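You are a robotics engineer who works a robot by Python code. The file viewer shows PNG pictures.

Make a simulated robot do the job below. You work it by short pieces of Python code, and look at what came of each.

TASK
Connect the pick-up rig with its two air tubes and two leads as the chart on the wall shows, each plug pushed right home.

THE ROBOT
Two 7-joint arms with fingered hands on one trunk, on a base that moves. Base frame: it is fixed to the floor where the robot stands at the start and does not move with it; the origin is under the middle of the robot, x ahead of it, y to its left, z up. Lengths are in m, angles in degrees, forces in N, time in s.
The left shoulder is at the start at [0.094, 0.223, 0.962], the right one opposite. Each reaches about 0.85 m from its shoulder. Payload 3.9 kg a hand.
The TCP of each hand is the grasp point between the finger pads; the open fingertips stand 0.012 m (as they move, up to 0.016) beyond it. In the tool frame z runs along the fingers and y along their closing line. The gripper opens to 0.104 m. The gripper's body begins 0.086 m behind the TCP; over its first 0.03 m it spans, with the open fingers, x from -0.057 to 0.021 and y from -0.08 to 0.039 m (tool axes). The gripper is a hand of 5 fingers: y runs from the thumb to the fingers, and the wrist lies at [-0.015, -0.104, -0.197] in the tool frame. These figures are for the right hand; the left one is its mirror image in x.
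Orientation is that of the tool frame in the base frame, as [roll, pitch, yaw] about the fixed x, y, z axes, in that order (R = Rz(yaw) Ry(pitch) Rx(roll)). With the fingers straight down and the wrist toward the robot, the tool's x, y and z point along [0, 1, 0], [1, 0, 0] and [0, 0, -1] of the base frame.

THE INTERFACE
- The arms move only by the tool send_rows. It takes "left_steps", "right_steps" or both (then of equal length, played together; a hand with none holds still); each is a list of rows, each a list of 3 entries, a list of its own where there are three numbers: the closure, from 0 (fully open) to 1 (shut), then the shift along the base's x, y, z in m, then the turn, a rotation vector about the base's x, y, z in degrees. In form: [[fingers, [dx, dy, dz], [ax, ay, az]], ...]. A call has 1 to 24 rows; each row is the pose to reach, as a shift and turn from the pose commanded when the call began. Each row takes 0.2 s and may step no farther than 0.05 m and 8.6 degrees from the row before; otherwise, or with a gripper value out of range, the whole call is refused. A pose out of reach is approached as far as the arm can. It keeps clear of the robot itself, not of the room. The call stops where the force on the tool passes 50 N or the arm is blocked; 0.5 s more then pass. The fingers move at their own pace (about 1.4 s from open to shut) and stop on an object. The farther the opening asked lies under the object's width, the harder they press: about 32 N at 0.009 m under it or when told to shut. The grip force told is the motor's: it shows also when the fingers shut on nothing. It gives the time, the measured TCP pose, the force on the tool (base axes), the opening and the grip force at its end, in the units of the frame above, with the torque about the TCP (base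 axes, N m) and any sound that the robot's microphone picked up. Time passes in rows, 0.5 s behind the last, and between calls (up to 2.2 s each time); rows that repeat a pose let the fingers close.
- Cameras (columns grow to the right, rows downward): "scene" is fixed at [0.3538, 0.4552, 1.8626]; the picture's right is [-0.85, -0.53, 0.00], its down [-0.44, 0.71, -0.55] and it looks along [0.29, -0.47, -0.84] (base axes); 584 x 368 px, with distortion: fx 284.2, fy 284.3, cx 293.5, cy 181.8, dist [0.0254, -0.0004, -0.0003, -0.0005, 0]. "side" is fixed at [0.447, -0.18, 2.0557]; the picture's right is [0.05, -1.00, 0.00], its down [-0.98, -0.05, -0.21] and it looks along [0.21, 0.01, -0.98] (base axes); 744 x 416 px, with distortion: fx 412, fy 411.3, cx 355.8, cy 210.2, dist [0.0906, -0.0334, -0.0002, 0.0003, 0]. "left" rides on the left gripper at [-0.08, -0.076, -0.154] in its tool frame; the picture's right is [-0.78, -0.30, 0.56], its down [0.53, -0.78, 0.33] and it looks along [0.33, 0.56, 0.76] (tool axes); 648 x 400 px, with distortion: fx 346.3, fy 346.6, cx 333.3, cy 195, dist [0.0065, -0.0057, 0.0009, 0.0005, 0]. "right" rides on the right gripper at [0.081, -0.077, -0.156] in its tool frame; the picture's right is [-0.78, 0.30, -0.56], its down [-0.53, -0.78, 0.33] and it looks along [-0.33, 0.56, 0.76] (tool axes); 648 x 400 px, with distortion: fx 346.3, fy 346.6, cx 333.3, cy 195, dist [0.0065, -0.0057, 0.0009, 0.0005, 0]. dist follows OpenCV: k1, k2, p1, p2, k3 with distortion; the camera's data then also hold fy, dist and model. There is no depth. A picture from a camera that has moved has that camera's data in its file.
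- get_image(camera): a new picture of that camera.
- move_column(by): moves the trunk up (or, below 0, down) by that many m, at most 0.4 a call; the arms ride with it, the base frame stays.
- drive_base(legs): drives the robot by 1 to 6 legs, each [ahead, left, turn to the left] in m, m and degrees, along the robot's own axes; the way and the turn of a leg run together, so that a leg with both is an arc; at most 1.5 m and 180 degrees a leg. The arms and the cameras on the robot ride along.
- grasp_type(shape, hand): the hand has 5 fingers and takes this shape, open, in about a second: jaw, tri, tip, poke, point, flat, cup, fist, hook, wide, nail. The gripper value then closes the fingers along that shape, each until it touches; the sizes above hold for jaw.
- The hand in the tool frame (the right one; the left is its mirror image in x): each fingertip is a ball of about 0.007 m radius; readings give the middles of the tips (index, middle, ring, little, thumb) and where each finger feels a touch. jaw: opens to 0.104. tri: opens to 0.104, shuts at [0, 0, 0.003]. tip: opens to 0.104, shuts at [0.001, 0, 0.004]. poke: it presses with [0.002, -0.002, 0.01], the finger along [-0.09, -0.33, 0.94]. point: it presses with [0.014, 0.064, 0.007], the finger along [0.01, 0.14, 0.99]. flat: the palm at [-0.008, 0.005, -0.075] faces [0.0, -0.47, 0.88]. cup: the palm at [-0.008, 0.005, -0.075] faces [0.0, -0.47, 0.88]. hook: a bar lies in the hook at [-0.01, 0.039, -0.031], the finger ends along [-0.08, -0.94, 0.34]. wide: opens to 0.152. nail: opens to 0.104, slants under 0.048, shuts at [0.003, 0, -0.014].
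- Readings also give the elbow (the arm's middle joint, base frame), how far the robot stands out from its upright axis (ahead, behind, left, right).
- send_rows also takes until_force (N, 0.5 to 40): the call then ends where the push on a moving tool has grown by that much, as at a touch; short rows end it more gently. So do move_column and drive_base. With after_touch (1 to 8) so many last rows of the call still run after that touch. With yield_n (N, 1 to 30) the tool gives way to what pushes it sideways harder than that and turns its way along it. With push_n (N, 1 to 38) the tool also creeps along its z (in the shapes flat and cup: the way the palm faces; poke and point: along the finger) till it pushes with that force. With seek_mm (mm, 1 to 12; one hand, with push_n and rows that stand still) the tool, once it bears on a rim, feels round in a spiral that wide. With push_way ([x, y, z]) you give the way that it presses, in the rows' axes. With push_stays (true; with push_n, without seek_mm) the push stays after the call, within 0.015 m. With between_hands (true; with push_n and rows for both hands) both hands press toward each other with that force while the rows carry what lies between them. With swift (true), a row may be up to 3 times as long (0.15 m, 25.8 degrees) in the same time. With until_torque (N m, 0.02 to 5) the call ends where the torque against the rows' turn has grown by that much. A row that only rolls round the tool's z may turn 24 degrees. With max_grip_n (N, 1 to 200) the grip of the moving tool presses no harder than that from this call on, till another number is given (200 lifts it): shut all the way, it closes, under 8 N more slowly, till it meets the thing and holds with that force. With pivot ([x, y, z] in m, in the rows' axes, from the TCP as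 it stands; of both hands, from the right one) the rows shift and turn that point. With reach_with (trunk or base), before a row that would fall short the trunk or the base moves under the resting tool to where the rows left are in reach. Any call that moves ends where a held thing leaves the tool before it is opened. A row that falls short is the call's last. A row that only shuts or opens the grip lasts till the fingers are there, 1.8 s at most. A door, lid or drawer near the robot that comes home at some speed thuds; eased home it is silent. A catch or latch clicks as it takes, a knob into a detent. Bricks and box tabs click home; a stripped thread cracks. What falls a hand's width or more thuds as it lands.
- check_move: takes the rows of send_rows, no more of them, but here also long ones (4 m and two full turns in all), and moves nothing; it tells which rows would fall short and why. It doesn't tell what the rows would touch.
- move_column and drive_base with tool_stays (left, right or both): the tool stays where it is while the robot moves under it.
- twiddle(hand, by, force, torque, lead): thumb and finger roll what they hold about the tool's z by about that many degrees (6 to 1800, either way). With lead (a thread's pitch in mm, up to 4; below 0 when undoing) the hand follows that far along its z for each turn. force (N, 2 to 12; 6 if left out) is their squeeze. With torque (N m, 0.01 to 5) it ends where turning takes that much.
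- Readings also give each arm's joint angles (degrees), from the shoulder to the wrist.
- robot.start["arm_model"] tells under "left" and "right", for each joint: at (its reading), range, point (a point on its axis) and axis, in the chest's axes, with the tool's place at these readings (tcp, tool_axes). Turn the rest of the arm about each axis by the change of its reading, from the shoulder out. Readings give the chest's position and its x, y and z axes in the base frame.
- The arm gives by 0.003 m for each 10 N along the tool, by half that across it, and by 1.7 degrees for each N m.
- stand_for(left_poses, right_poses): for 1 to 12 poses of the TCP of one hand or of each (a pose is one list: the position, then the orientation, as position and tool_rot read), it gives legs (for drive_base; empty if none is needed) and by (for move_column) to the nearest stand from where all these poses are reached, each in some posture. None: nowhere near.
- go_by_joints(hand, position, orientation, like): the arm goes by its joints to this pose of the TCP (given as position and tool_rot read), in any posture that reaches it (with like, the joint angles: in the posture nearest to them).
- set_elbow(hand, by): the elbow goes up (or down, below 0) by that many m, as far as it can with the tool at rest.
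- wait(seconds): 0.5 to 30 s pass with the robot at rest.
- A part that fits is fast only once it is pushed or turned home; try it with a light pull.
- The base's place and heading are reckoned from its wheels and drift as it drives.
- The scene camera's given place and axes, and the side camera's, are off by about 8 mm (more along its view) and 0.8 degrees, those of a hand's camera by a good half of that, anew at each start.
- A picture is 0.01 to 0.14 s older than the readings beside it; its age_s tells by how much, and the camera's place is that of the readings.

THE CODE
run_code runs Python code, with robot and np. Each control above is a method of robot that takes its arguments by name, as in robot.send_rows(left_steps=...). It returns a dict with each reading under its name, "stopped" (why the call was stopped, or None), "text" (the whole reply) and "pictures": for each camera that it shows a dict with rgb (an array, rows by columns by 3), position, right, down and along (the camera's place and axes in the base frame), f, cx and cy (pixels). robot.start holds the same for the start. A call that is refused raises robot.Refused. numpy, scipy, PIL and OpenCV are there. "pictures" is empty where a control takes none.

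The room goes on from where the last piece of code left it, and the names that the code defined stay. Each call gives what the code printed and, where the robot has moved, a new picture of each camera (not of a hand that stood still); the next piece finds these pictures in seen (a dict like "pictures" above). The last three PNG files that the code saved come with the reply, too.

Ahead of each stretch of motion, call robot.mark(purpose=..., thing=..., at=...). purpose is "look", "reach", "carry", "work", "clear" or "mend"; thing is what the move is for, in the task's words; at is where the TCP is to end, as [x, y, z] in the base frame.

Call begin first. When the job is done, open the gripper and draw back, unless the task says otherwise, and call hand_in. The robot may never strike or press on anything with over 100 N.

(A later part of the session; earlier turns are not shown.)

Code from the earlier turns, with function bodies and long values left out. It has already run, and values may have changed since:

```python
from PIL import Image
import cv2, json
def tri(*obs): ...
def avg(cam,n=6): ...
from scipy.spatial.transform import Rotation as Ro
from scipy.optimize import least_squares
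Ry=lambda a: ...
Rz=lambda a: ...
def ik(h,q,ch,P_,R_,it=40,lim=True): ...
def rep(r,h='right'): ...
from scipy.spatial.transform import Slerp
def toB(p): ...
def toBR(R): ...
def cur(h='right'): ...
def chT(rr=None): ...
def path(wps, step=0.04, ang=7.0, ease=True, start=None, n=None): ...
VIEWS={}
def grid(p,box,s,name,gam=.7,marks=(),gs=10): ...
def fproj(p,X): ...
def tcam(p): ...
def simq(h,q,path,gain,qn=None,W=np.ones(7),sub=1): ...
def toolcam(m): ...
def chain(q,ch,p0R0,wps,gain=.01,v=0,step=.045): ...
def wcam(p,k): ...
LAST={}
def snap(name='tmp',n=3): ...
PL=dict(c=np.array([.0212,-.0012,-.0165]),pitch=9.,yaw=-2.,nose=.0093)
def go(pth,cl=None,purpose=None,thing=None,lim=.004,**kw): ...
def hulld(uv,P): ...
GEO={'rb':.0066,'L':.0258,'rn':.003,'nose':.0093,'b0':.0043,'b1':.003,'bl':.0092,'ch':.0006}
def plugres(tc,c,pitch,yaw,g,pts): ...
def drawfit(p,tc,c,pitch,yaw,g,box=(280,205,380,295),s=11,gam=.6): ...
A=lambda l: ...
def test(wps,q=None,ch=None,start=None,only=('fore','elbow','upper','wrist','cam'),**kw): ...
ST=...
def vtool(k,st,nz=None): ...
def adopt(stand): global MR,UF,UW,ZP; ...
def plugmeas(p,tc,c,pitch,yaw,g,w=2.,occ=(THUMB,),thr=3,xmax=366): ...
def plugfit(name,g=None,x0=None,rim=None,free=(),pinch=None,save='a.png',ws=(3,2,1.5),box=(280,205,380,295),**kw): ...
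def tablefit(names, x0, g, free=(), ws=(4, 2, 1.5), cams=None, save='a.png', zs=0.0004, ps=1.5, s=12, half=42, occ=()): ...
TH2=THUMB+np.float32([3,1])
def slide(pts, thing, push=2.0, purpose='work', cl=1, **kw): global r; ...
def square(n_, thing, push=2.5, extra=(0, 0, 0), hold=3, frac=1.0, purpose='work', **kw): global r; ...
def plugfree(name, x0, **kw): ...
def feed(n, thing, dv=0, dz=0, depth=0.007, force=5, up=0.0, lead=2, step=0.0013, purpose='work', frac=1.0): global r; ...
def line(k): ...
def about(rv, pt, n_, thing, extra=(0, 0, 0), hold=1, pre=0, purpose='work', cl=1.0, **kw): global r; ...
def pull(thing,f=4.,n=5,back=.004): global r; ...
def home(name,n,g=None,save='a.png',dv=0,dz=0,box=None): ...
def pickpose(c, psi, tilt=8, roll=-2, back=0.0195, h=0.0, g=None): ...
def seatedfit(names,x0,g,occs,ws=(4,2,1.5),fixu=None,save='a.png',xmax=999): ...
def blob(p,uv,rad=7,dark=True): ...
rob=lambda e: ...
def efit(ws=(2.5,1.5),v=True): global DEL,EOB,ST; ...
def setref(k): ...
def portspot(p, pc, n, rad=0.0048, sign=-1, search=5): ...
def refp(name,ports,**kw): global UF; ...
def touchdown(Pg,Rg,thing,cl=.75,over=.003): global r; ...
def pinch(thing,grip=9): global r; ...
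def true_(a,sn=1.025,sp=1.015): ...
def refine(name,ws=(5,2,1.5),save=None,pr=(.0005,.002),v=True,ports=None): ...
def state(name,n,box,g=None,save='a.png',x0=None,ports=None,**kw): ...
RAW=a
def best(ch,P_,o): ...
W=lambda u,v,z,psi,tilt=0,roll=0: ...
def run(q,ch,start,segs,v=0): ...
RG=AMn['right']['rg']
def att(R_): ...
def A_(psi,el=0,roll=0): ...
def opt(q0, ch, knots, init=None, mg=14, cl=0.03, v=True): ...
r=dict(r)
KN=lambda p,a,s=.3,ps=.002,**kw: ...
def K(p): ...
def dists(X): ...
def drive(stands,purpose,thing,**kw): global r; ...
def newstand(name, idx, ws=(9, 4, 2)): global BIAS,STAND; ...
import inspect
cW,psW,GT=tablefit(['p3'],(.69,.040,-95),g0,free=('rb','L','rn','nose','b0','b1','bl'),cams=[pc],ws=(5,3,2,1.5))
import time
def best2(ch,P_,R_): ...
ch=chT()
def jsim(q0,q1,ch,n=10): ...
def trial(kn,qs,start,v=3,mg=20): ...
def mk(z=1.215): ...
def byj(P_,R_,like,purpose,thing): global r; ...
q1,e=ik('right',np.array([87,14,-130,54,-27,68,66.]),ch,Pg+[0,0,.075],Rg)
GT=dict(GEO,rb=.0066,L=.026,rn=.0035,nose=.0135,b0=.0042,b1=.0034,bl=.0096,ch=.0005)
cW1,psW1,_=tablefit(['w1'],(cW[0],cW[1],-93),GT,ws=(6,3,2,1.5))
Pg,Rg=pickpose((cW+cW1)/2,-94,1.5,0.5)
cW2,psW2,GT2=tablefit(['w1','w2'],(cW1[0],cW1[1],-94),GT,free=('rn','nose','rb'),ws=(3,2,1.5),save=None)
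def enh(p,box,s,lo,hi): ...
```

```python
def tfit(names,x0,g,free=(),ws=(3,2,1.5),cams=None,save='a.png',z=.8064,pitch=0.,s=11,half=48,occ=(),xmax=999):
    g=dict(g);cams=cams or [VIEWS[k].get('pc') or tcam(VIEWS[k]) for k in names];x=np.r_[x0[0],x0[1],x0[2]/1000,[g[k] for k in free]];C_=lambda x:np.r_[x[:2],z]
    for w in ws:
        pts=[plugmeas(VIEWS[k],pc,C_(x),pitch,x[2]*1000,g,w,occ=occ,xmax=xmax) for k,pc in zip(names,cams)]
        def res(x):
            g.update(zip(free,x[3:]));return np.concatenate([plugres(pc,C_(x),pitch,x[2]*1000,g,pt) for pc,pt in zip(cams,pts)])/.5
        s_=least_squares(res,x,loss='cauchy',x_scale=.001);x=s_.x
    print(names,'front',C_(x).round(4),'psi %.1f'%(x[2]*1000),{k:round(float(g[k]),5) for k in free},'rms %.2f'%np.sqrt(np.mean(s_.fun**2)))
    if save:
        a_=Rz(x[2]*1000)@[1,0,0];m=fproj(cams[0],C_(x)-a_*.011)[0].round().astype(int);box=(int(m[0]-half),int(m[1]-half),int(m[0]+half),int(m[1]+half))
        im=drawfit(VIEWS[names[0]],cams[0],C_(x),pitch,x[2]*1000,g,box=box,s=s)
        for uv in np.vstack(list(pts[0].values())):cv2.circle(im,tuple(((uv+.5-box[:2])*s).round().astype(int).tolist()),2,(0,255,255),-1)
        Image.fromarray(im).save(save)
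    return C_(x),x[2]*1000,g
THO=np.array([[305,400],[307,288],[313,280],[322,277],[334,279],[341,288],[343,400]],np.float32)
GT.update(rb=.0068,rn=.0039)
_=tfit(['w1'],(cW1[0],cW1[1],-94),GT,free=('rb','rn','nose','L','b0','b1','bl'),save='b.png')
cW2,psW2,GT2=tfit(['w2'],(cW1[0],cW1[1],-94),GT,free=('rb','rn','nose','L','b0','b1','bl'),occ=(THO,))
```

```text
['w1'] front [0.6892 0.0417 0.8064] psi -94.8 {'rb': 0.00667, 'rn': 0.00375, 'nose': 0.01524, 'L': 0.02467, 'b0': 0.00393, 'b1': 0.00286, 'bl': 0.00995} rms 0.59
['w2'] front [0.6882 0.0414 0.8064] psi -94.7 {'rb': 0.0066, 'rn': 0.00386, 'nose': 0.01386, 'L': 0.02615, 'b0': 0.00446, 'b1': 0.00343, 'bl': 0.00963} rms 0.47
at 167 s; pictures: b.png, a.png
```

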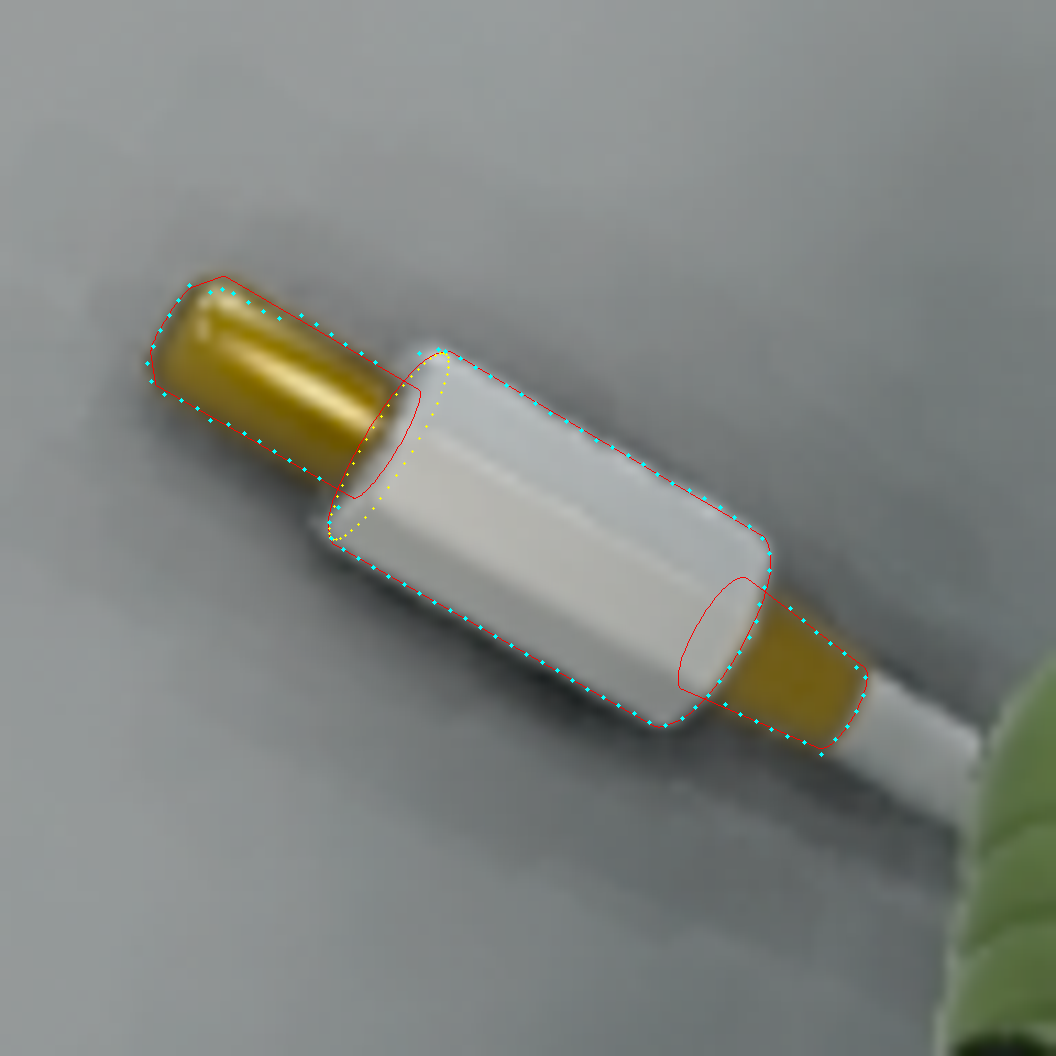

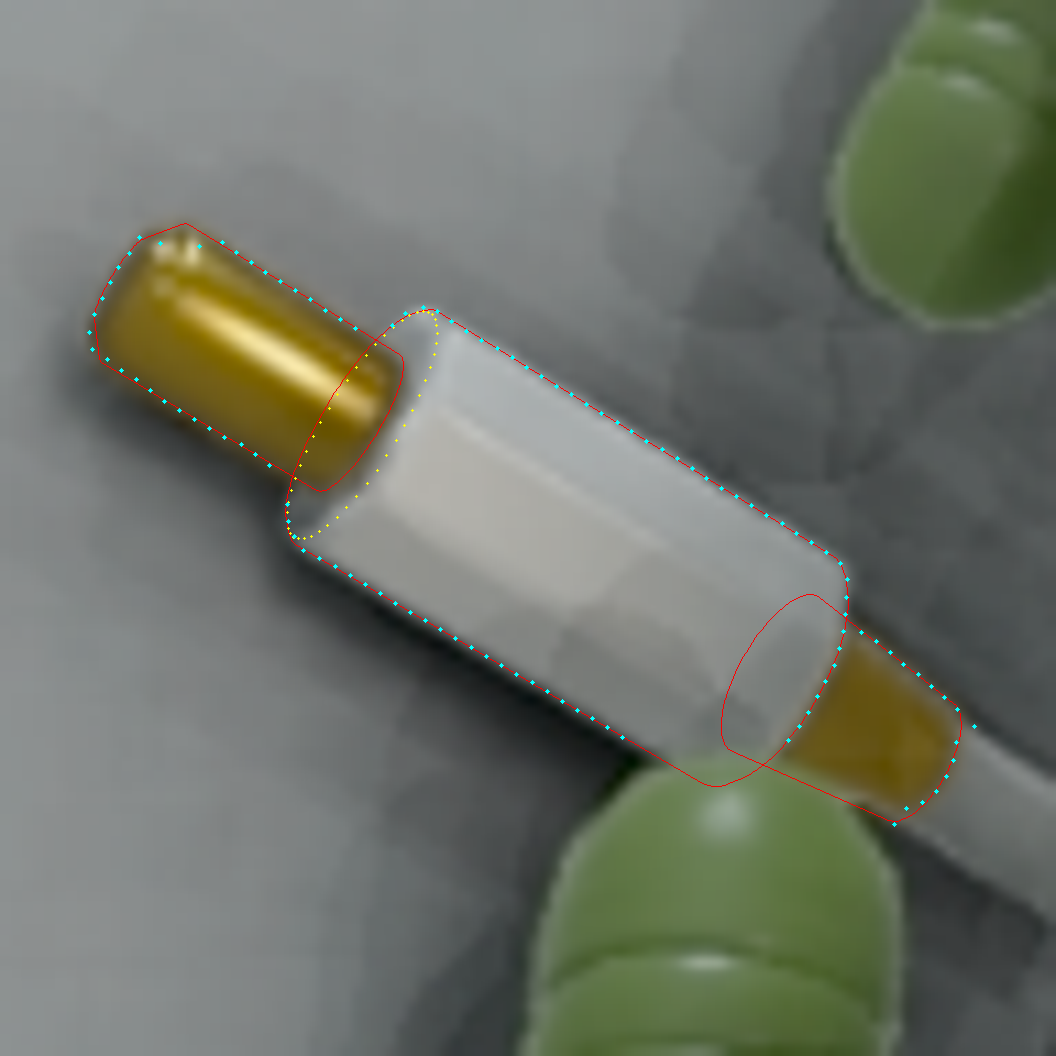

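```python
GT=dict(GEO,rb=.0066,L=.026,rn=.00387,nose=.014,b0=.00446,b1=.00343,bl=.0096,ch=.0005)
def camref(name):
    p=VIEWS[name];pc=p.get('pc') or tcam(p);q=toolcam(MR);A_c=np.c_[pc['right'],pc['down'],pc['along']];B_c=np.c_[q['right'],q['down'],q['along']]
    U_,_,V_=np.linalg.svd(A_c@B_c.T);R_=U_@V_;LAST['ref']=(pc['position']-R_@q['position'],R_);print('   ref',LAST['ref'][0].round(4),att(R_),'readings',cur()[0].round(4));return LAST['ref']
camref('w2')
Pg,Rg=pickpose(cW2,psW2,1.5,0);print(Pg);test([(Pg,Rg)])
touchdown(Pg,Rg,'white tube')
print(r['right_touch'],r['right_fingertips'])
```

```text
ref [0.6898 0.0628 0.8086] [-94, 1, 1] readings [0.6889 0.0638 0.8089]
[0.6893 0.0641 0.7929]
   rows 2 q [  73.    9. -123.   37.  -32.   70.   61.] el [ 0.71 -0.16  1.15] (0.019, 'elbow', 'sheet') (0.002, 'hand', 'cradle') miss 0.000
t 169.1 stopped stopped in row 5 (right hand): the force on the tool changed by as much as was asked; the commanded pose now lies on the row's line, as far along as the tool got | pos [0.6836, 0.1097, 0.7945] T [0.6893 0.0653 0.7945] rot [-179.9, -1.4, -91.2] F [0.0, 0.4, 0.3] w 0.0256 0.1 q [73.8, 9.5, -123.2, 38.7, -32.0, 69.4, 61.4] el [0.7192, -0.1169, 1.1568] chest [0.2965, -0.2187, 1.2592]
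    right_touch : [[0.0062, 0.016, -0.0059], None, None, None, None]
    right joints allow a turn about the tool's z of : [70.0, -20.0]
    stopped in row 5 (right hand) : the force on the tool changed by as much as was asked; the commanded pose now lies on the row's line, as far along as the tool got
   now [0.6908 0.062  0.7945] aim [0.6893 0.0641 0.7899] elbow [ 0.71 -0.17  1.16] (0.024, 'elbow', 'sheet')
[[0.0062, 0.016, -0.0059], None, None, None, None] [[0.0014, 0.0191, -0.0142], [-0.0088, -0.0046, -0.0465], [-0.025, -0.0073, -0.0557], [-0.0361, -0.0078, -0.0622], [0.0012, -0.0212, -0.0143]]
at 169 s; pictures: scene, right, side
```

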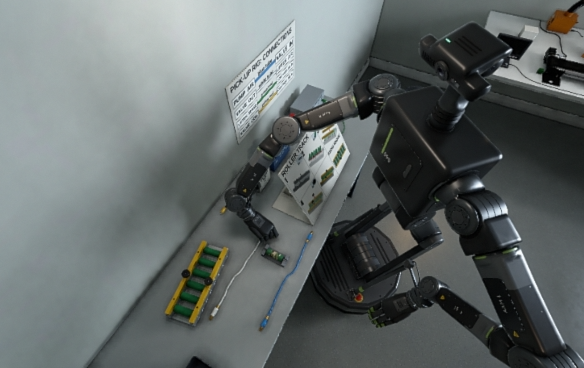

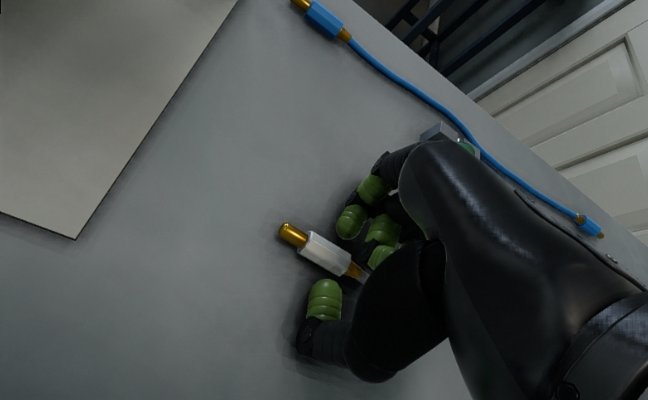

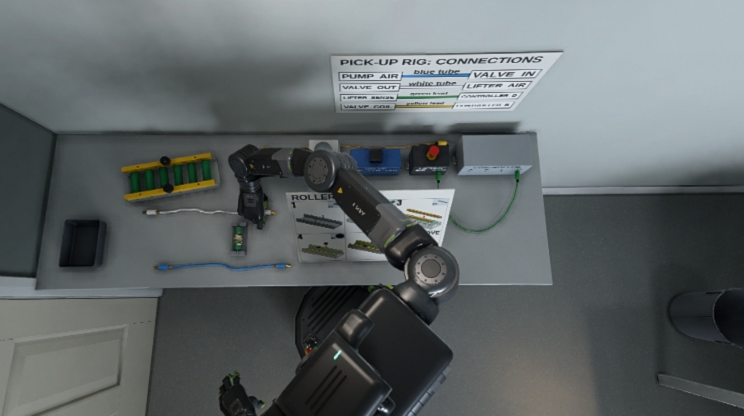

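```python
snap('w3',8);camref('w3');c3,ps3,_=tfit(['w3'],(cW2[0],cW2[1],psW2),GT,occ=(THO,),save=None)
P_,R_=LAST['ref'];print('plug in tool',(R_.T@(c3-P_)).round(4))
pinch('white tube',grip=9)
print(r['right_touch'],r['right_fingertips'])
snap('w4',12);camref('w4');c4_,ps4,_=tfit(['w4'],(c3[0],c3[1],ps3),GT,occ=(TH2,),xmax=363,save='b.png',ws=(5,3,2,1.5))
P_,R_=LAST['ref'];ct=R_.T@(c4_-P_);at=R_.T@Rz(ps4)@[1,0,0];TRUE=dict(c=ct,pitch=-np.degrees(np.arcsin(at[2])),yaw=np.degrees(np.arctan2(at[1],at[0])),nose=GT['nose']);print(TRUE,'tip',ct+at*.014)
a,_=plugfit('w4',GT,np.r_[ct,TRUE['pitch'],TRUE['yaw']],occ=(TH2,),xmax=363,box=(270,200,380,295));print(true_(a))
```

```text
ref [0.6908 0.0619 0.7942] [-95, 1, 0] readings [0.6908 0.062  0.7945]
['w3'] front [0.6888 0.0401 0.8064] psi -94.5 {} rms 0.62
plug in tool [ 0.0222  0.0001 -0.0117]
t 171.2 stopped None | pos [0.6827, 0.1119, 0.793] T [0.6885 0.0676 0.793 ] rot [180.0, -1.3, -91.2] F [0.7, -0.7, 3.8] w 0.0086 9.0 q [73.5, 9.3, -123.2, 38.1, -31.9, 69.6, 61.1] el [0.7187, -0.1156, 1.1555] chest [0.2962, -0.2191, 1.2592]
    right_touch : [[0.004, 0.0077, -0.0127], None, None, None, [0.0029, -0.0076, -0.0134]]
    right joints allow a turn about the tool's z of : [70.0, -20.0]
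[[0.004, 0.0077, -0.0127], None, None, None, [0.0029, -0.0076, -0.0134]] [[0.0047, 0.0105, -0.0148], [-0.0082, -0.0038, -0.0557], [-0.0251, -0.0076, -0.0637], [-0.0365, -0.0082, -0.0689], [0.003, -0.0135, -0.0151]]
   ref [0.6905 0.0629 0.7922] [-95, 1, 0] readings [0.69   0.0643 0.793 ]
['w4'] front [0.6898 0.0401 0.8064] psi -93.2 {} rms 0.64
{'c': array([ 0.0231, -0.0013, -0.0136]), 'pitch': np.float64(-1.3445696281269093), 'yaw': np.float64(-1.8211052701344936), 'nose': 0.014} tip [ 0.0371 -0.0017 -0.0133]
w4 c [ 0.0231 -0.0014 -0.0138] pitch -0.2(0.9) yaw -2.4 {} at pinch [ 0.0037 -0.0006 -0.0138] felt [ 0.0036 -0.0007 -0.014 ] tip [ 0.0371 -0.002  -0.0137] rms 0.58
{'c': array([ 0.022 ,  0.0002, -0.0107]), 'pitch': np.float64(-2.7055486152959514), 'yaw': np.float64(-1.1633684119499892), 'nose': 0.014}
at 171 s; pictures: scene, right, side, b.png, a.png
```

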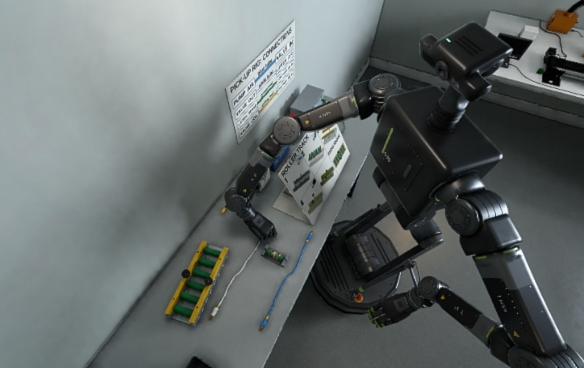

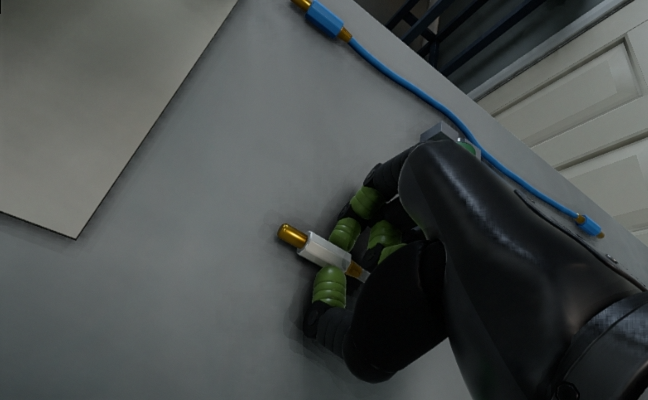

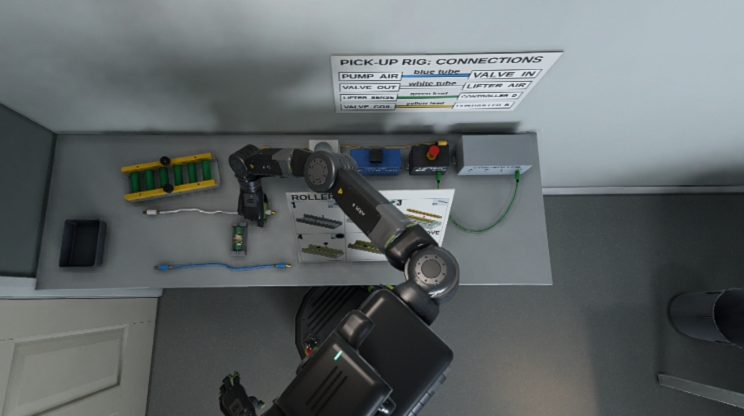

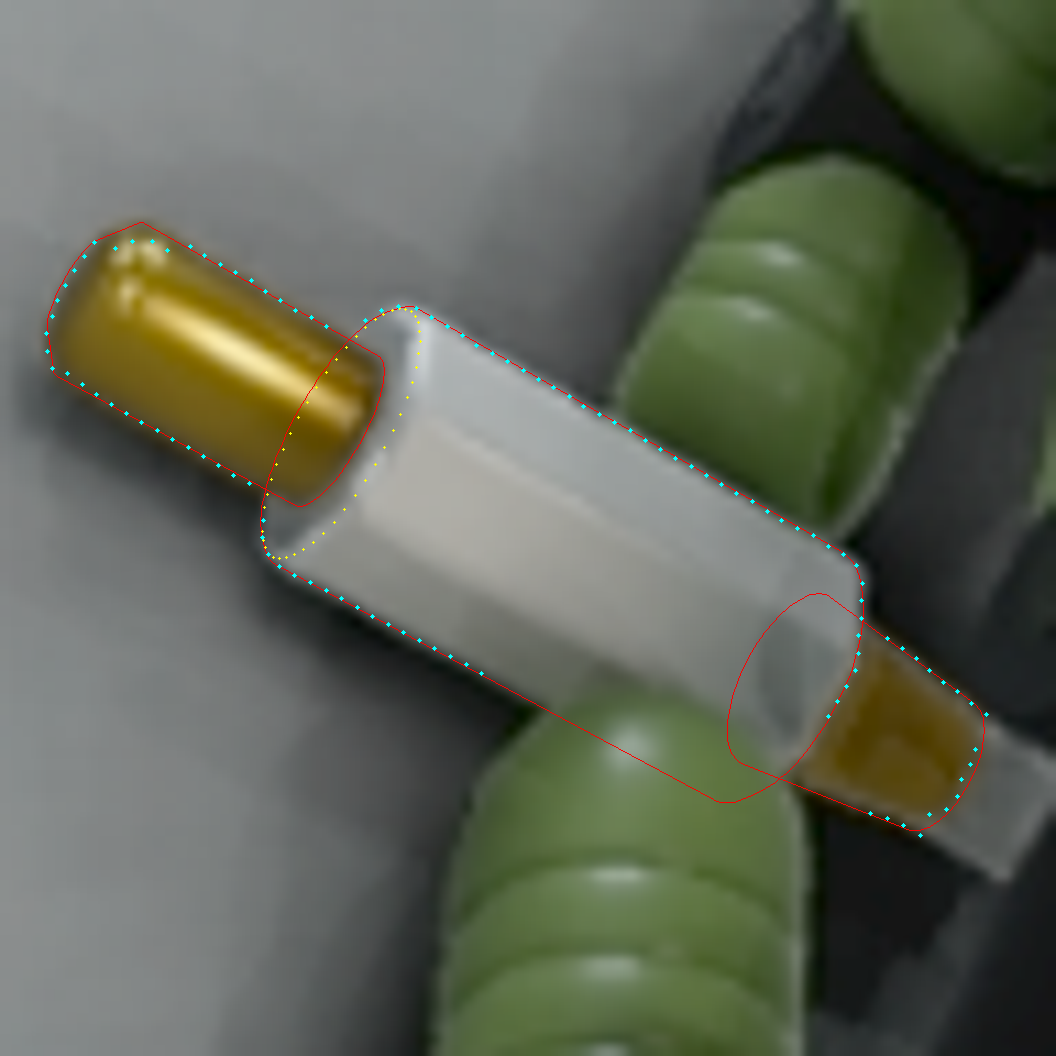

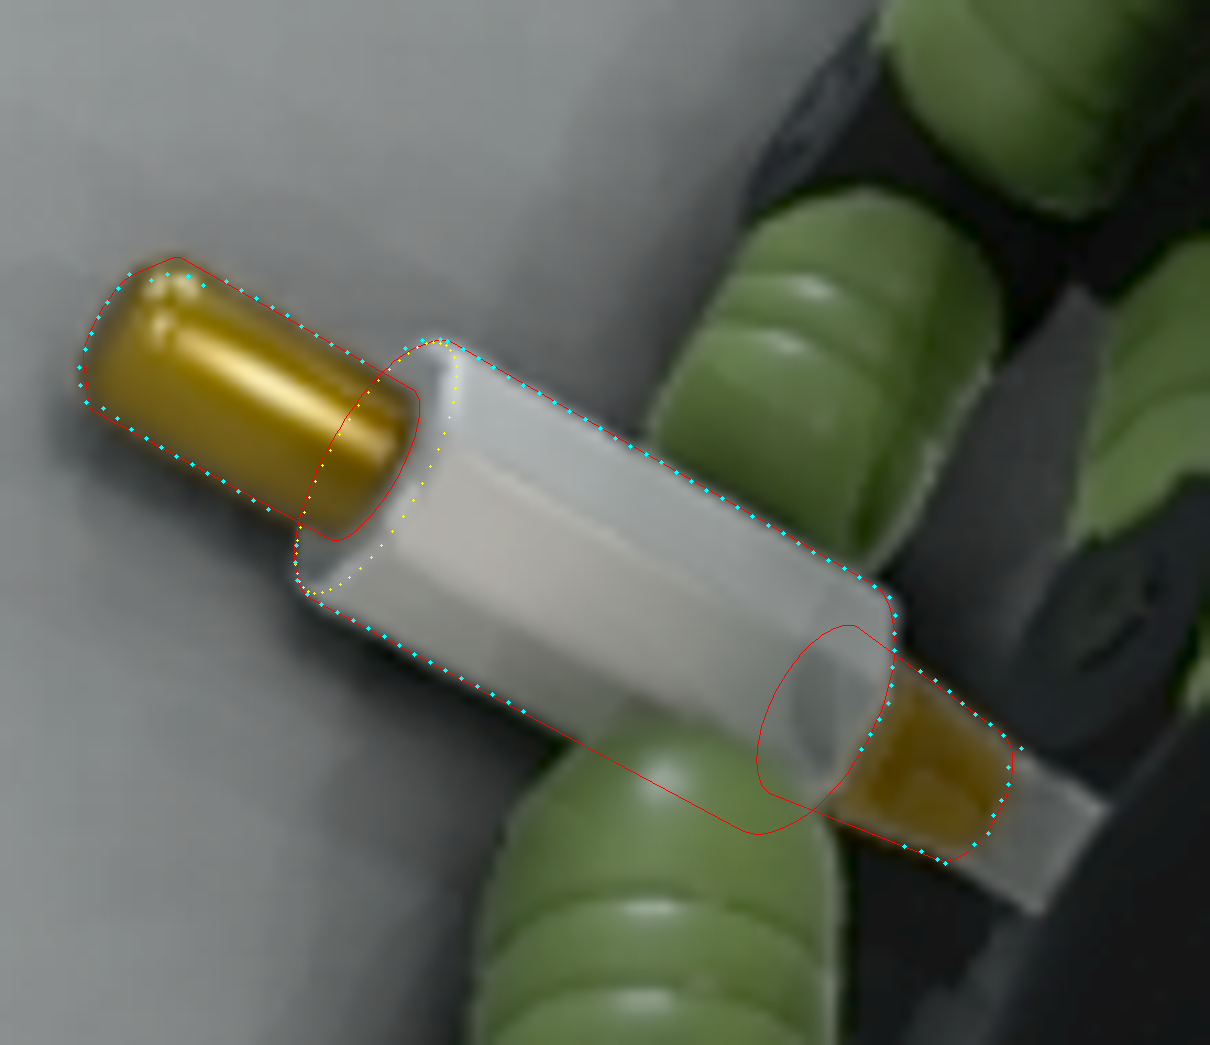

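```python
for k in ('k1','k2','k3','k4','k5','k6','k7'):
    p=VIEWS[k];rr_=p['r'];P_,R_=(p.get('ref') or vtool(k,ST))
    print(k,P_.round(4),att(R_),rr_['right_grip_width'],rr_['right_finger_force'],rr_.get('right_touch'),[rr_['right_fingertips'][i] for i in (0,4)])
print(RAW,PL)
for k in ('k2','k3','k4','k5'):
    try:
        a_,_=plugfit(k,GEO,np.r_[RAW['c'],RAW['pitch'],RAW['yaw']],occ=(TH2,),xmax=363,save=None);t_=true_(a_);ax_=Rz(t_['yaw'])@Ry(t_['pitch'])@[1,0,0];print('    true',t_,'pinch',(t_['c']+ax_*(.0035-t_['c'][0])).round(4))
    except Exception as e:print(k,e)
```

```text
k1 [ 0.7188 -0.5652  0.8579] [-12, 6, 32] 0.0249 0.1 None [[0.0018, 0.0197, -0.0132], [0.0031, -0.0213, -0.0145]]
k2 [ 0.7048 -0.6421  0.8082] [-2, 8, -2] 0.0249 0.0 None [[0.0018, 0.0197, -0.0132], [0.0031, -0.0213, -0.0145]]
k3 [ 0.7096 -0.6432  0.7921] [-2, 8, -2] 0.0077 9.0 [[0.0035, 0.0062, -0.0138], None, None, None, [0.002, -0.0092, -0.0154]] [[0.0033, 0.0101, -0.0132], [0.0029, -0.0127, -0.0162]]
k4 [ 0.7366 -0.7093  0.8244] [-3, 4, 12] 0.0064 14.0 [[0.0033, 0.0055, -0.013], None, None, None, [0.0035, -0.0075, -0.0138]] [[0.0033, 0.0101, -0.0132], [0.0029, -0.0127, -0.0162]]
k5 [ 0.7704 -0.7093  0.8253] [-3, 8, 12] 0.0064 13.7 [[0.0025, 0.0059, -0.0122], None, None, None, [0.0025, -0.0074, -0.014]] [[0.0033, 0.0101, -0.0132], [0.0029, -0.0127, -0.0162]]
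k6 [ 0.782  -0.7085  0.8251] [-3, 8, 12] 0.0064 13.8 [[0.004, 0.0065, -0.0136], None, None, None, [0.0032, -0.0082, -0.0149]] [[0.0033, 0.0101, -0.0132], [0.0029, -0.0127, -0.0162]]
k7 [ 0.7887 -0.7105  0.8255] [-3, 8, 12] 0.0062 21.7 [[0.0032, 0.0063, -0.0123], None, None, None, [0.0005, -0.0082, -0.014]] [[0.0039, 0.008, -0.0131], [0.0007, -0.0128, -0.0157]]
{'c': array([ 0.0224, -0.0019, -0.0124]), 'pitch': np.float64(-6.00531136622393), 'yaw': np.float64(-1.8395374266130824), 'nose': 0.0088} {'c': array([ 0.0221, -0.0011, -0.0108]), 'pitch': np.float64(-8.437417767252368), 'yaw': np.float64(-0.7703701415938293), 'nose': 0.0088}
k2 'right_touch'
k3 c [ 0.0233 -0.0029 -0.0157] pitch -1.9(1.5) yaw -3.1 {} at pinch [ 0.0029 -0.0018 -0.0164] felt [ 0.0029 -0.0014 -0.0146] tip [ 0.0321 -0.0034 -0.0154] rms 0.87
    true {'c': array([ 0.0221, -0.0013, -0.0125]), 'pitch': np.float64(-4.922615132433592), 'yaw': np.float64(-1.7434214631287228), 'nose': 0.0088} pinch [ 0.0036 -0.0008 -0.0141]
k4 c [ 0.0232 -0.0027 -0.0139] pitch -5.4(1.1) yaw -2.2 {} at pinch [ 0.0032 -0.0019 -0.0157] felt [ 0.0032 -0.0012 -0.014 ] tip [ 0.032 -0.003 -0.013] rms 0.59
    true {'c': array([ 0.022 , -0.0011, -0.0106]), 'pitch': np.float64(-8.47083968799967), 'yaw': np.float64(-0.7282852321607114), 'nose': 0.0088} pinch [ 0.0037 -0.0009 -0.0133]
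k5 c [ 0.0224 -0.002  -0.0125] pitch -5.8(1.2) yaw -1.9 {} at pinch [ 0.0028 -0.0013 -0.0145] felt [ 0.0028 -0.001  -0.0139] tip [ 0.0311 -0.0023 -0.0116] rms 0.85
    true {'c': array([ 0.0212, -0.0004, -0.0092]), 'pitch': np.float64(-9.026350355464437), 'yaw': np.float64(-0.4335719165724115), 'nose': 0.0088} pinch [ 0.0037 -0.0002 -0.012 ]
at 171 s; pictures: none, as the robot has not moved
```

```python
RAW=a;PL.update(true_(a,1.005,1.003));print(PL)
def simpath(q,ch,start,wps,N):
    ps=np.array([start[0]]+[w[0] for w in wps]);Rs=Ro.from_matrix(np.array([start[1]]+[w[1] for w in wps]));out=[]
    for i,n_ in enumerate(N):
        sl=Slerp([0,1],Rs[i:i+2])
        for t in np.arange(1,n_+1)/n_:
            p_,R_=ps[i]+(ps[i+1]-ps[i])*t,sl(t).as_matrix();q=simq('right',q,[(ch,p_,R_)],.01);out.append(q)
    return np.array(out)
def tune(q0,ch,start,P,A0,sig,N,mg=12,nf=12):
    A0=np.array(A0,float);sig=np.array(sig,float);m=sig>0
    def mkw(x):
        A=A0.copy();A[m]=x;return [(np.array(p),A_(*a)) for p,a in zip(P,A)],A
    def res(x):
        w,A=mkw(x);Q=simpath(q0,ch,start,w,N);dq=np.diff(np.vstack([q0,Q]),axis=0)
        return np.r_[(x-A0[m])/sig[m],np.maximum(0,mg-np.minimum(Q-RG[:,0],RG[:,1]-Q)).ravel()/3,dq.ravel()/9]
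    s_=least_squares(res,A0[m],diff_step=None,x_scale=10,max_nfev=nf,jac=lambda x:(lambda f0:np.array([(res(x+e*.5)-f0)/.5 for e in np.eye(len(x))]).T)(res(x)));w,A=mkw(s_.x);print(A.round(0).astype(int).tolist());return w
q0=np.array(r['right_joint angles']);ch=chT();st=cur()
P=[(.693,.066,.85),(.72,.08,1.0),(.76,.065,1.14),(.79,.0,1.21),(.795,-.16,1.215),(.795,-.31,1.215),(.79,-.46,1.215),(.765,-.59,1.185),(.785,-.52,1.08),(.787,-.42,.98),(.774,-.345,.89)]
A0=[(-92,2,1),(-65,5,15),(-35,12,35),(-18,16,52),(-8,18,68),(-5,20,70),(0,22,55),(0,18,25),(2,6,18),(3,1,15),(0,1.5,12)]
sg=[(0,0,0),(0,0,0),(0,0,0),(8,8,15),(8,8,20),(8,8,20),(8,8,20),(8,8,15),(0,4,8),(0,0,0),(0,0,0)]
t0=time.time();W1=tune(q0,ch,st,P,A0,sg,[2,4,4,3,4,4,4,4,3,3,3],nf=6);print(time.time()-t0);print(chain(q0,ch,st,W1,v=2))
```

```text
{'c': array([ 0.0229, -0.0011, -0.0132]), 'pitch': np.float64(-0.671710225269015), 'yaw': np.float64(-2.137444175291661), 'nose': 0.014}
[[-92, 2, 1], [-65, 5, 15], [-35, 12, 35], [-13, 6, 49], [1, 8, 72], [-4, 18, 85], [-7, 29, 67], [-6, 9, 13], [2, 6, 17], [3, 1, 15], [0, 2, 12]]
18.475830793380737
   0 [0.69 0.06 0.82] [  77.   10. -123.   42.  -33.   70.   63.] [ 0.72 -0.17  1.17] (0.038, 'fore', 'sheet')
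   2 [0.7  0.07 0.89] [  88.   12. -124.   52.  -36.   74.   65.] [ 0.73 -0.16  1.23] (0.061, 'cam', 'sheet')
   4 [0.71 0.08 0.96] [  96.    9. -125.   55.  -41.   81.   62.] [ 0.72 -0.16  1.28] (0.102, 'cam', 'sheet')
   6 [0.73 0.08 1.02] [ 105.    9. -125.   60.  -47.   85.   57.] [ 0.71 -0.16  1.33] (0.135, 'cam', 'wall')
   8 [0.74 0.08 1.08] [ 113.   11. -124.   69.  -53.   86.   52.] [ 0.71 -0.18  1.38] (0.135, 'cam', 'wall')
   10 [0.76 0.07 1.13] [ 120.   15. -124.   78.  -60.   85.   45.] [ 0.71 -0.21  1.41] (0.135, 'cam', 'wall')
   12 [0.77 0.05 1.17] [ 127.   24. -122.   88.  -65.   82.   36.] [ 0.73 -0.27  1.43] (0.115, 'cam', 'wall')
   14 [0.79 0.01 1.21] [ 131.   39. -119.   98.  -69.   79.   23.] [ 0.75 -0.35  1.43] (0.084, 'cam', 'wall')
   16 [ 0.79 -0.05  1.21] [ 135.   59. -118.  114.  -75.   74.   14.] [ 0.76 -0.45  1.38] (0.069, 'cam', 'wall')
   18 [ 0.79 -0.14  1.21] [ 140.   87. -116.  126.  -78.   75.   -4.] [ 0.73 -0.57  1.28] (0.057, 'cam', 'wall')
   20 [ 0.8  -0.22  1.22] [ 142.  110. -108.  132.  -79.   82.  -20.] [ 0.66 -0.62  1.18] (0.065, 'cam', 'wall')
   22 [ 0.8  -0.3   1.22] [142. 129. -98. 132. -76.  88. -37.] [ 0.59 -0.63  1.11] (0.08, 'cam', 'wall')
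   24 [ 0.79 -0.39  1.22] [137. 134. -83. 129. -77.  99. -46.] [ 0.55 -0.64  1.1 ] (0.105, 'cam', 'wall')
   26 [ 0.79 -0.46  1.21] [132. 138. -72. 127. -81. 106. -55.] [ 0.52 -0.65  1.11] (0.133, 'cam', 'wall')
   28 [ 0.78 -0.51  1.21] [121. 135. -64. 123. -85. 114. -57.] [ 0.52 -0.67  1.15] (0.128, 'cam', 'wall')
   30 [ 0.78 -0.55  1.21] [105. 137. -59. 121. -87. 114. -60.] [ 0.49 -0.69  1.21] (0.121, 'cam', 'wall')
   32 [ 0.77 -0.58  1.2 ] [ 93. 139. -58. 122. -92. 114. -59.] [ 0.47 -0.69  1.26] (0.11, 'cam', 'wall')
   34 [ 0.77 -0.59  1.18] [ 80. 138. -59. 125. -95. 114. -54.] [ 0.48 -0.69  1.31] (0.092, 'cam', 'wall')
   36 [ 0.78 -0.55  1.12] [ 81. 135. -71. 129. -98. 105. -49.] [ 0.5  -0.69  1.3 ] (0.077, 'cam', 'wall')
   38 [ 0.79 -0.49  1.05] [  79.  126.  -83.  132. -103.   98.  -38.] [ 0.55 -0.68  1.3 ] (0.065, 'cam', 'wall')
   40 [ 0.79 -0.44  1.  ] [  74.  111.  -89.  131. -105.   95.  -24.] [ 0.63 -0.65  1.29] (0.055, 'cam', 'wall')
   42 [ 0.78 -0.38  0.94] [  70.   96.  -95.  128. -109.   92.   -9.] [ 0.7  -0.6   1.26] (0.056, 'cam', 'wall')
   44 [ 0.77 -0.34  0.89] [  65.   85.  -97.  124. -112.   90.    1.] [ 0.74 -0.56  1.24] (0.025, 'wrist', 'sheet')
(array([  65.3142,   84.582 ,  -97.2235,  123.7449, -111.9929,   90.4196,    1.1476]), (0.025, 'wrist', 'sheet'), 1, np.float64(0.0))
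at 171 s; pictures: none, as the robot has not moved
```

```python
pth=path(W1[:4],step=.035,ang=7);print(len(pth))
go(pth,[1.]*len(pth),'carry','white tube',max_grip_n=14)
print([x for x in r['text'].split('\n') if not x.startswith(('left','trunk','robot','stands','chest','time'))][-4:])
snap('w5',6);a,_=plugfit('w5',GT,np.r_[RAW['c'],RAW['pitch'],RAW['yaw']],occ=(TH2,),xmax=363,box=(270,200,380,295),ws=(5,3,2,1.5))
pc=avg('scene');Image.fromarray(pc['rgb']).crop((170,60,370,290)).resize((1000,1150),Image.BICUBIC).save('b.png')
pc=avg('side');Image.fromarray(pc['rgb']).crop((130,60,430,290)).resize((1200,920),Image.BICUBIC).save('c.png')
```

```text
17
t 175.1 stopped None | pos [0.7865, 0.0524, 1.2089] T [0.7882 0.0015 1.2089] rot [-131.4, -6.0, -8.8] F [0.0, -0.6, -0.7] w 0.0065 14.0 q [129.7, 44.9, -114.5, 102.7, -72.3, 80.6, 21.2] el [0.7841, -0.3181, 1.4064] chest [0.2964, -0.2198, 1.2603]
    right_touch : [[0.0101, 0.0042, -0.0139], None, None, None, [0.0041, -0.0081, -0.0152]]
    right joints allow a turn about the tool's z of : [300.0, -120.0]
   now [ 0.7896 -0.002   1.2089] aim [ 0.79 -0.    1.21] elbow [ 0.76 -0.38  1.41] (0.123, 'elbow', 'wall')
['right_touch: [[0.0101, 0.0042, -0.0139], -, -, -, [0.0041, -0.0081, -0.0152]]', 'right_joint angles: [129.7, 44.9, -114.5, 102.7, -72.3, 80.6, 21.2]', 'right_elbow: [0.7841, -0.3181, 1.4064]', "right joints allow a turn about the tool's z of: [300.0, -120.0]"]
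w5 c [ 0.0233 -0.0053 -0.0184] pitch 13.0(0.6) yaw -14.0 {} at pinch [ 0.0067 -0.0012 -0.0144] felt [ 0.0068 -0.0022 -0.0146] tip [ 0.0365 -0.0086 -0.0215] rms 1.06
at 179 s; pictures: scene, right, side, a.png, b.png, c.png
```

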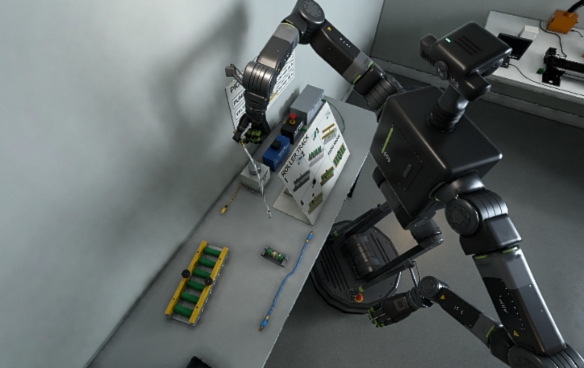

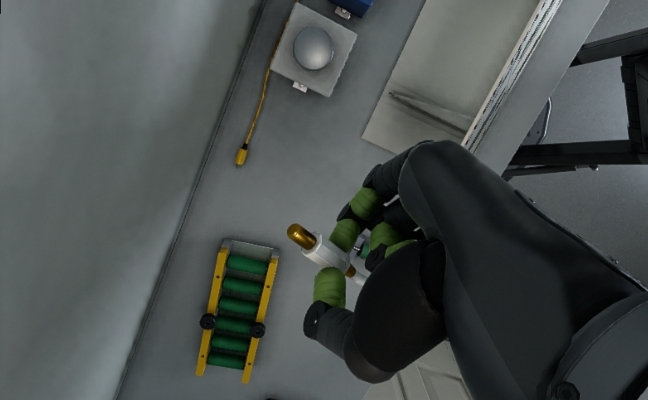

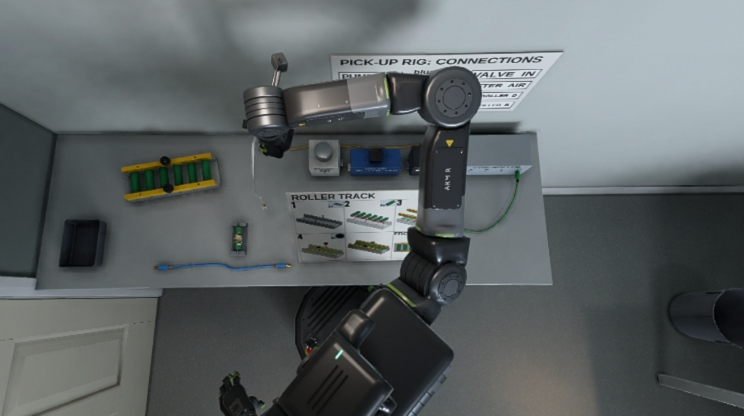

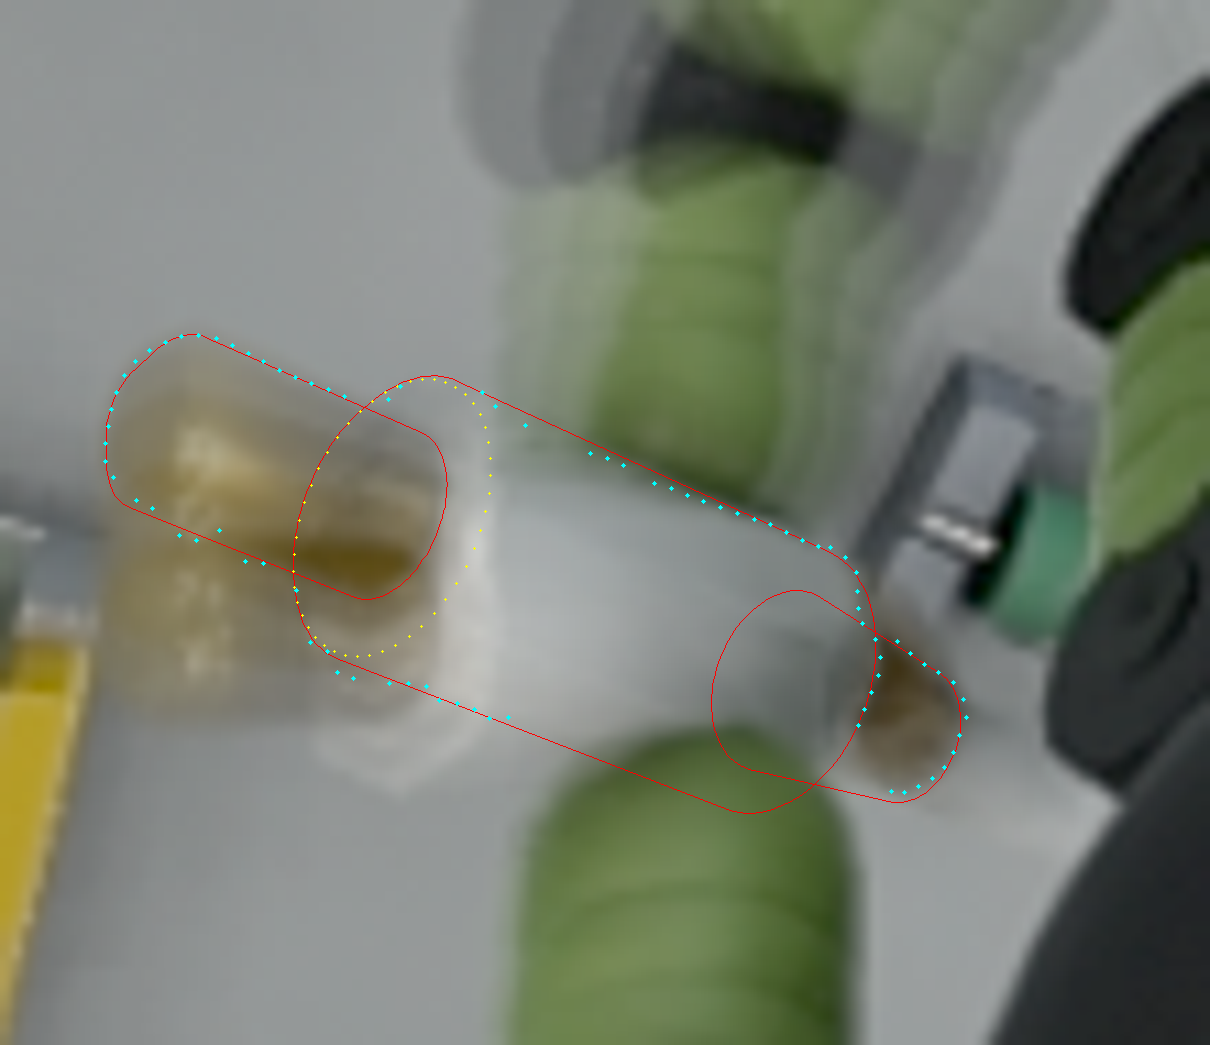

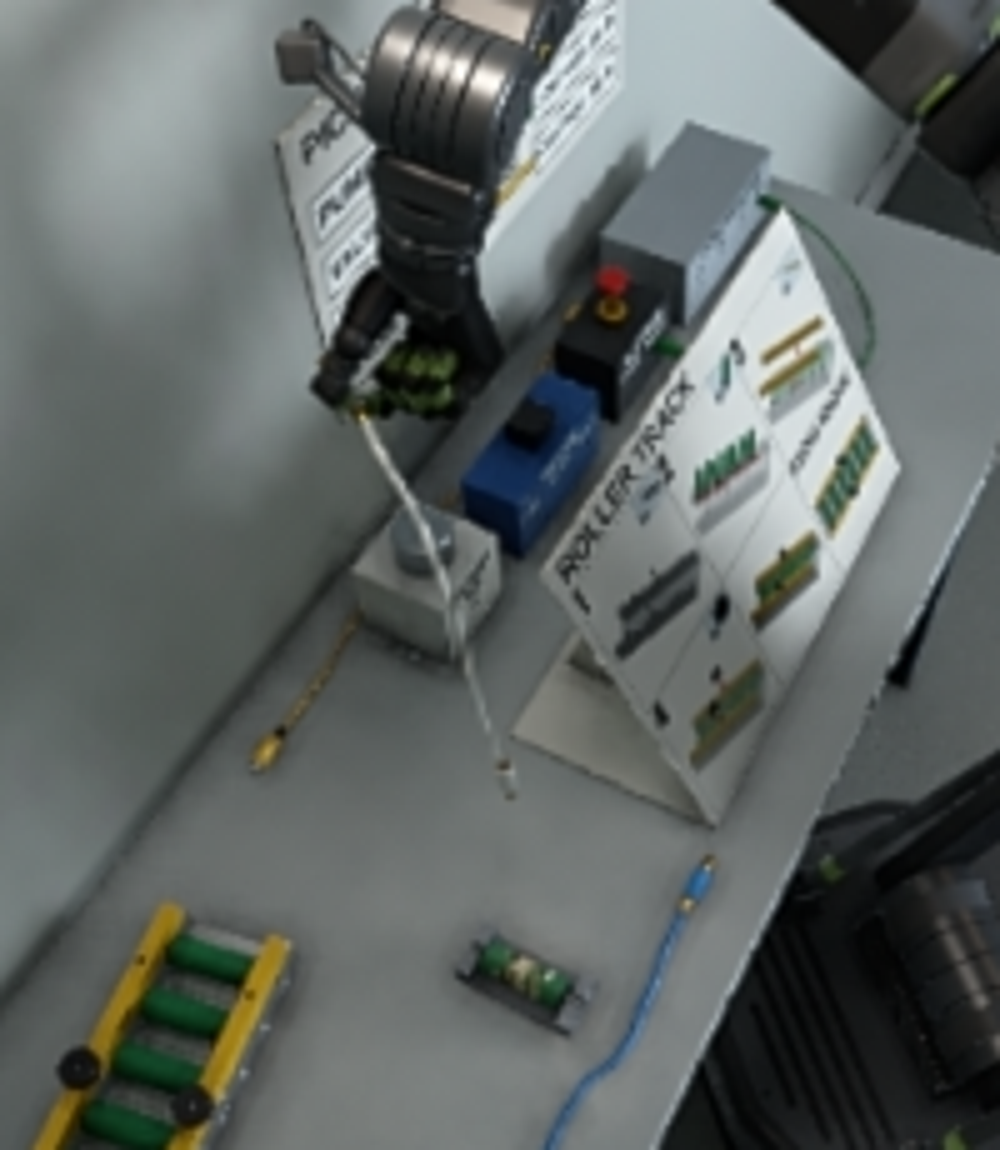

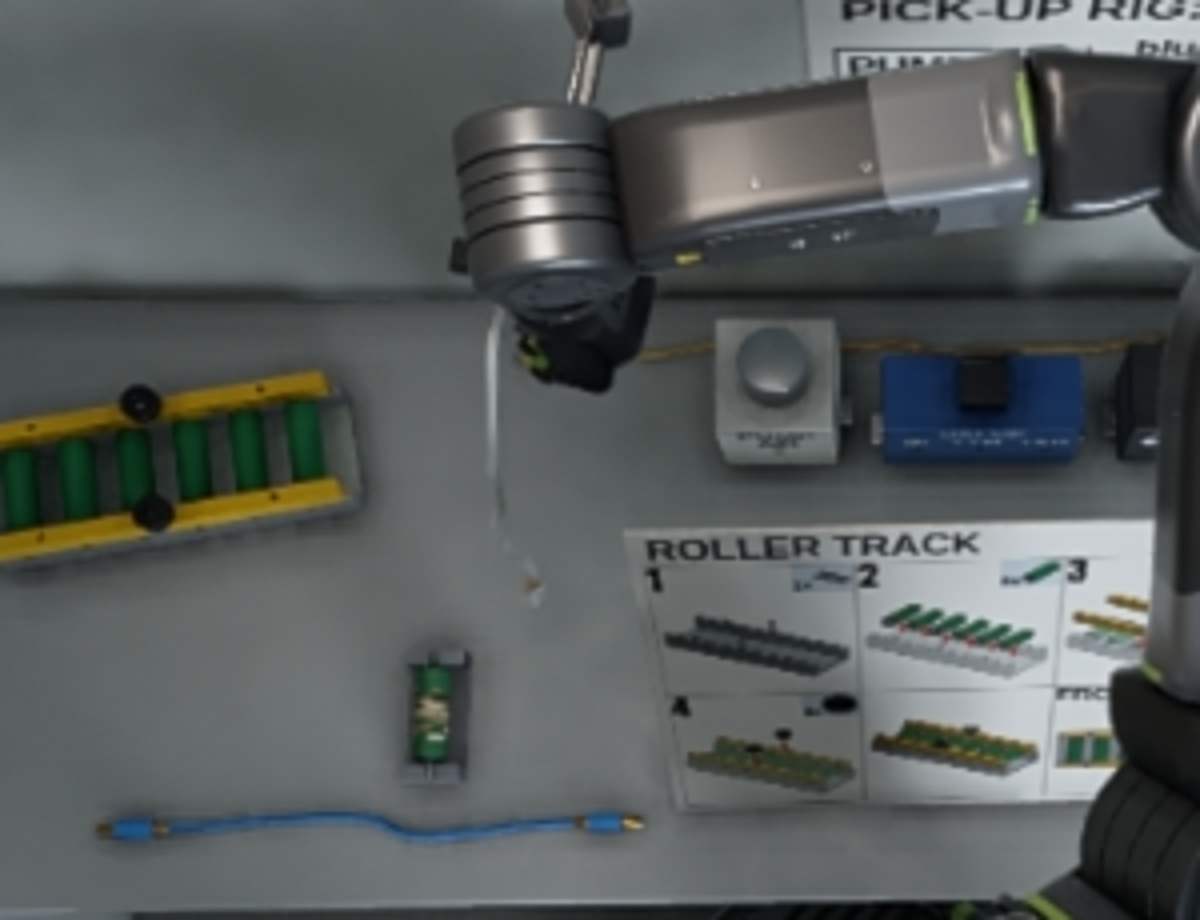

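```python
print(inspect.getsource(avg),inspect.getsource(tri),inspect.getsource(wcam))
g_=robot.get_image(camera='right');print(g_['time'],g_['right_touch'],g_['right_fingertips'],g_['right_grip_width'],g_['right_force'],g_.get('right_torque'))
r={k:v for k,v in g_.items()}
snap('w6',1);a,_=plugfit('w6',GT,np.r_[.023,-.002,-.019,15,-3],occ=(TH2,),xmax=363,box=(270,200,380,295),ws=(6,4,3,2,1.5))
pS=avg('scene',1);pC=avg('side',1)
grid(pS,(220,110,310,240),9,'b.png');grid(pC,(225,125,305,225),10,'c.png')
```

```text
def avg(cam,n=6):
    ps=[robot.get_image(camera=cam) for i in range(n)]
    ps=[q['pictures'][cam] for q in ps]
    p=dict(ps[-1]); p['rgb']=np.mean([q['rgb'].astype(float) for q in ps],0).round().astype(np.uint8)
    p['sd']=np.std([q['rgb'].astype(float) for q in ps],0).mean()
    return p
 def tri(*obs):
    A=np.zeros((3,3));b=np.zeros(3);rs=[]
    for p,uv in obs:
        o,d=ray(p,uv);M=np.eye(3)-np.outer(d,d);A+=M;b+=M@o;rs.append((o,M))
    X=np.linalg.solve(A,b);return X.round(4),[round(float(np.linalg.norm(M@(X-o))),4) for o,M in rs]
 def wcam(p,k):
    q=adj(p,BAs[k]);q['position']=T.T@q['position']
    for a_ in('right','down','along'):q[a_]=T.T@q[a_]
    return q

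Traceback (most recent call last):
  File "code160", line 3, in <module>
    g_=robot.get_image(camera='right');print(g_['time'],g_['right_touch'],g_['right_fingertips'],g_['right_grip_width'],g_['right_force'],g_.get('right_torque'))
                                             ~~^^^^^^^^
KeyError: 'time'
at 181 s; pictures: none, as the robot has not moved
```

```python
snap('w6',1);a,_=plugfit('w6',GT,np.r_[.023,-.002,-.019,15,-3],occ=(TH2,),xmax=363,box=(270,200,380,295),ws=(6,4,3,2,1.5),pinch=np.array([.0036,-.0007,-.014]))
pS=avg('scene',1);pC=avg('side',1)
grid(pS,(220,110,310,240),9,'b.png');grid(pC,(225,125,305,225),10,'c.png')
```

```text
w6 c [ 0.0213 -0.0027 -0.0205] pitch 22.5(0.4) yaw -6.7 {} at pinch [ 0.0036 -0.0006 -0.0131] felt [ 0.0036 -0.0007 -0.014 ] tip [ 0.0342 -0.0042 -0.0258] rms 0.71
at 182 s; pictures: a.png, b.png, c.png
```

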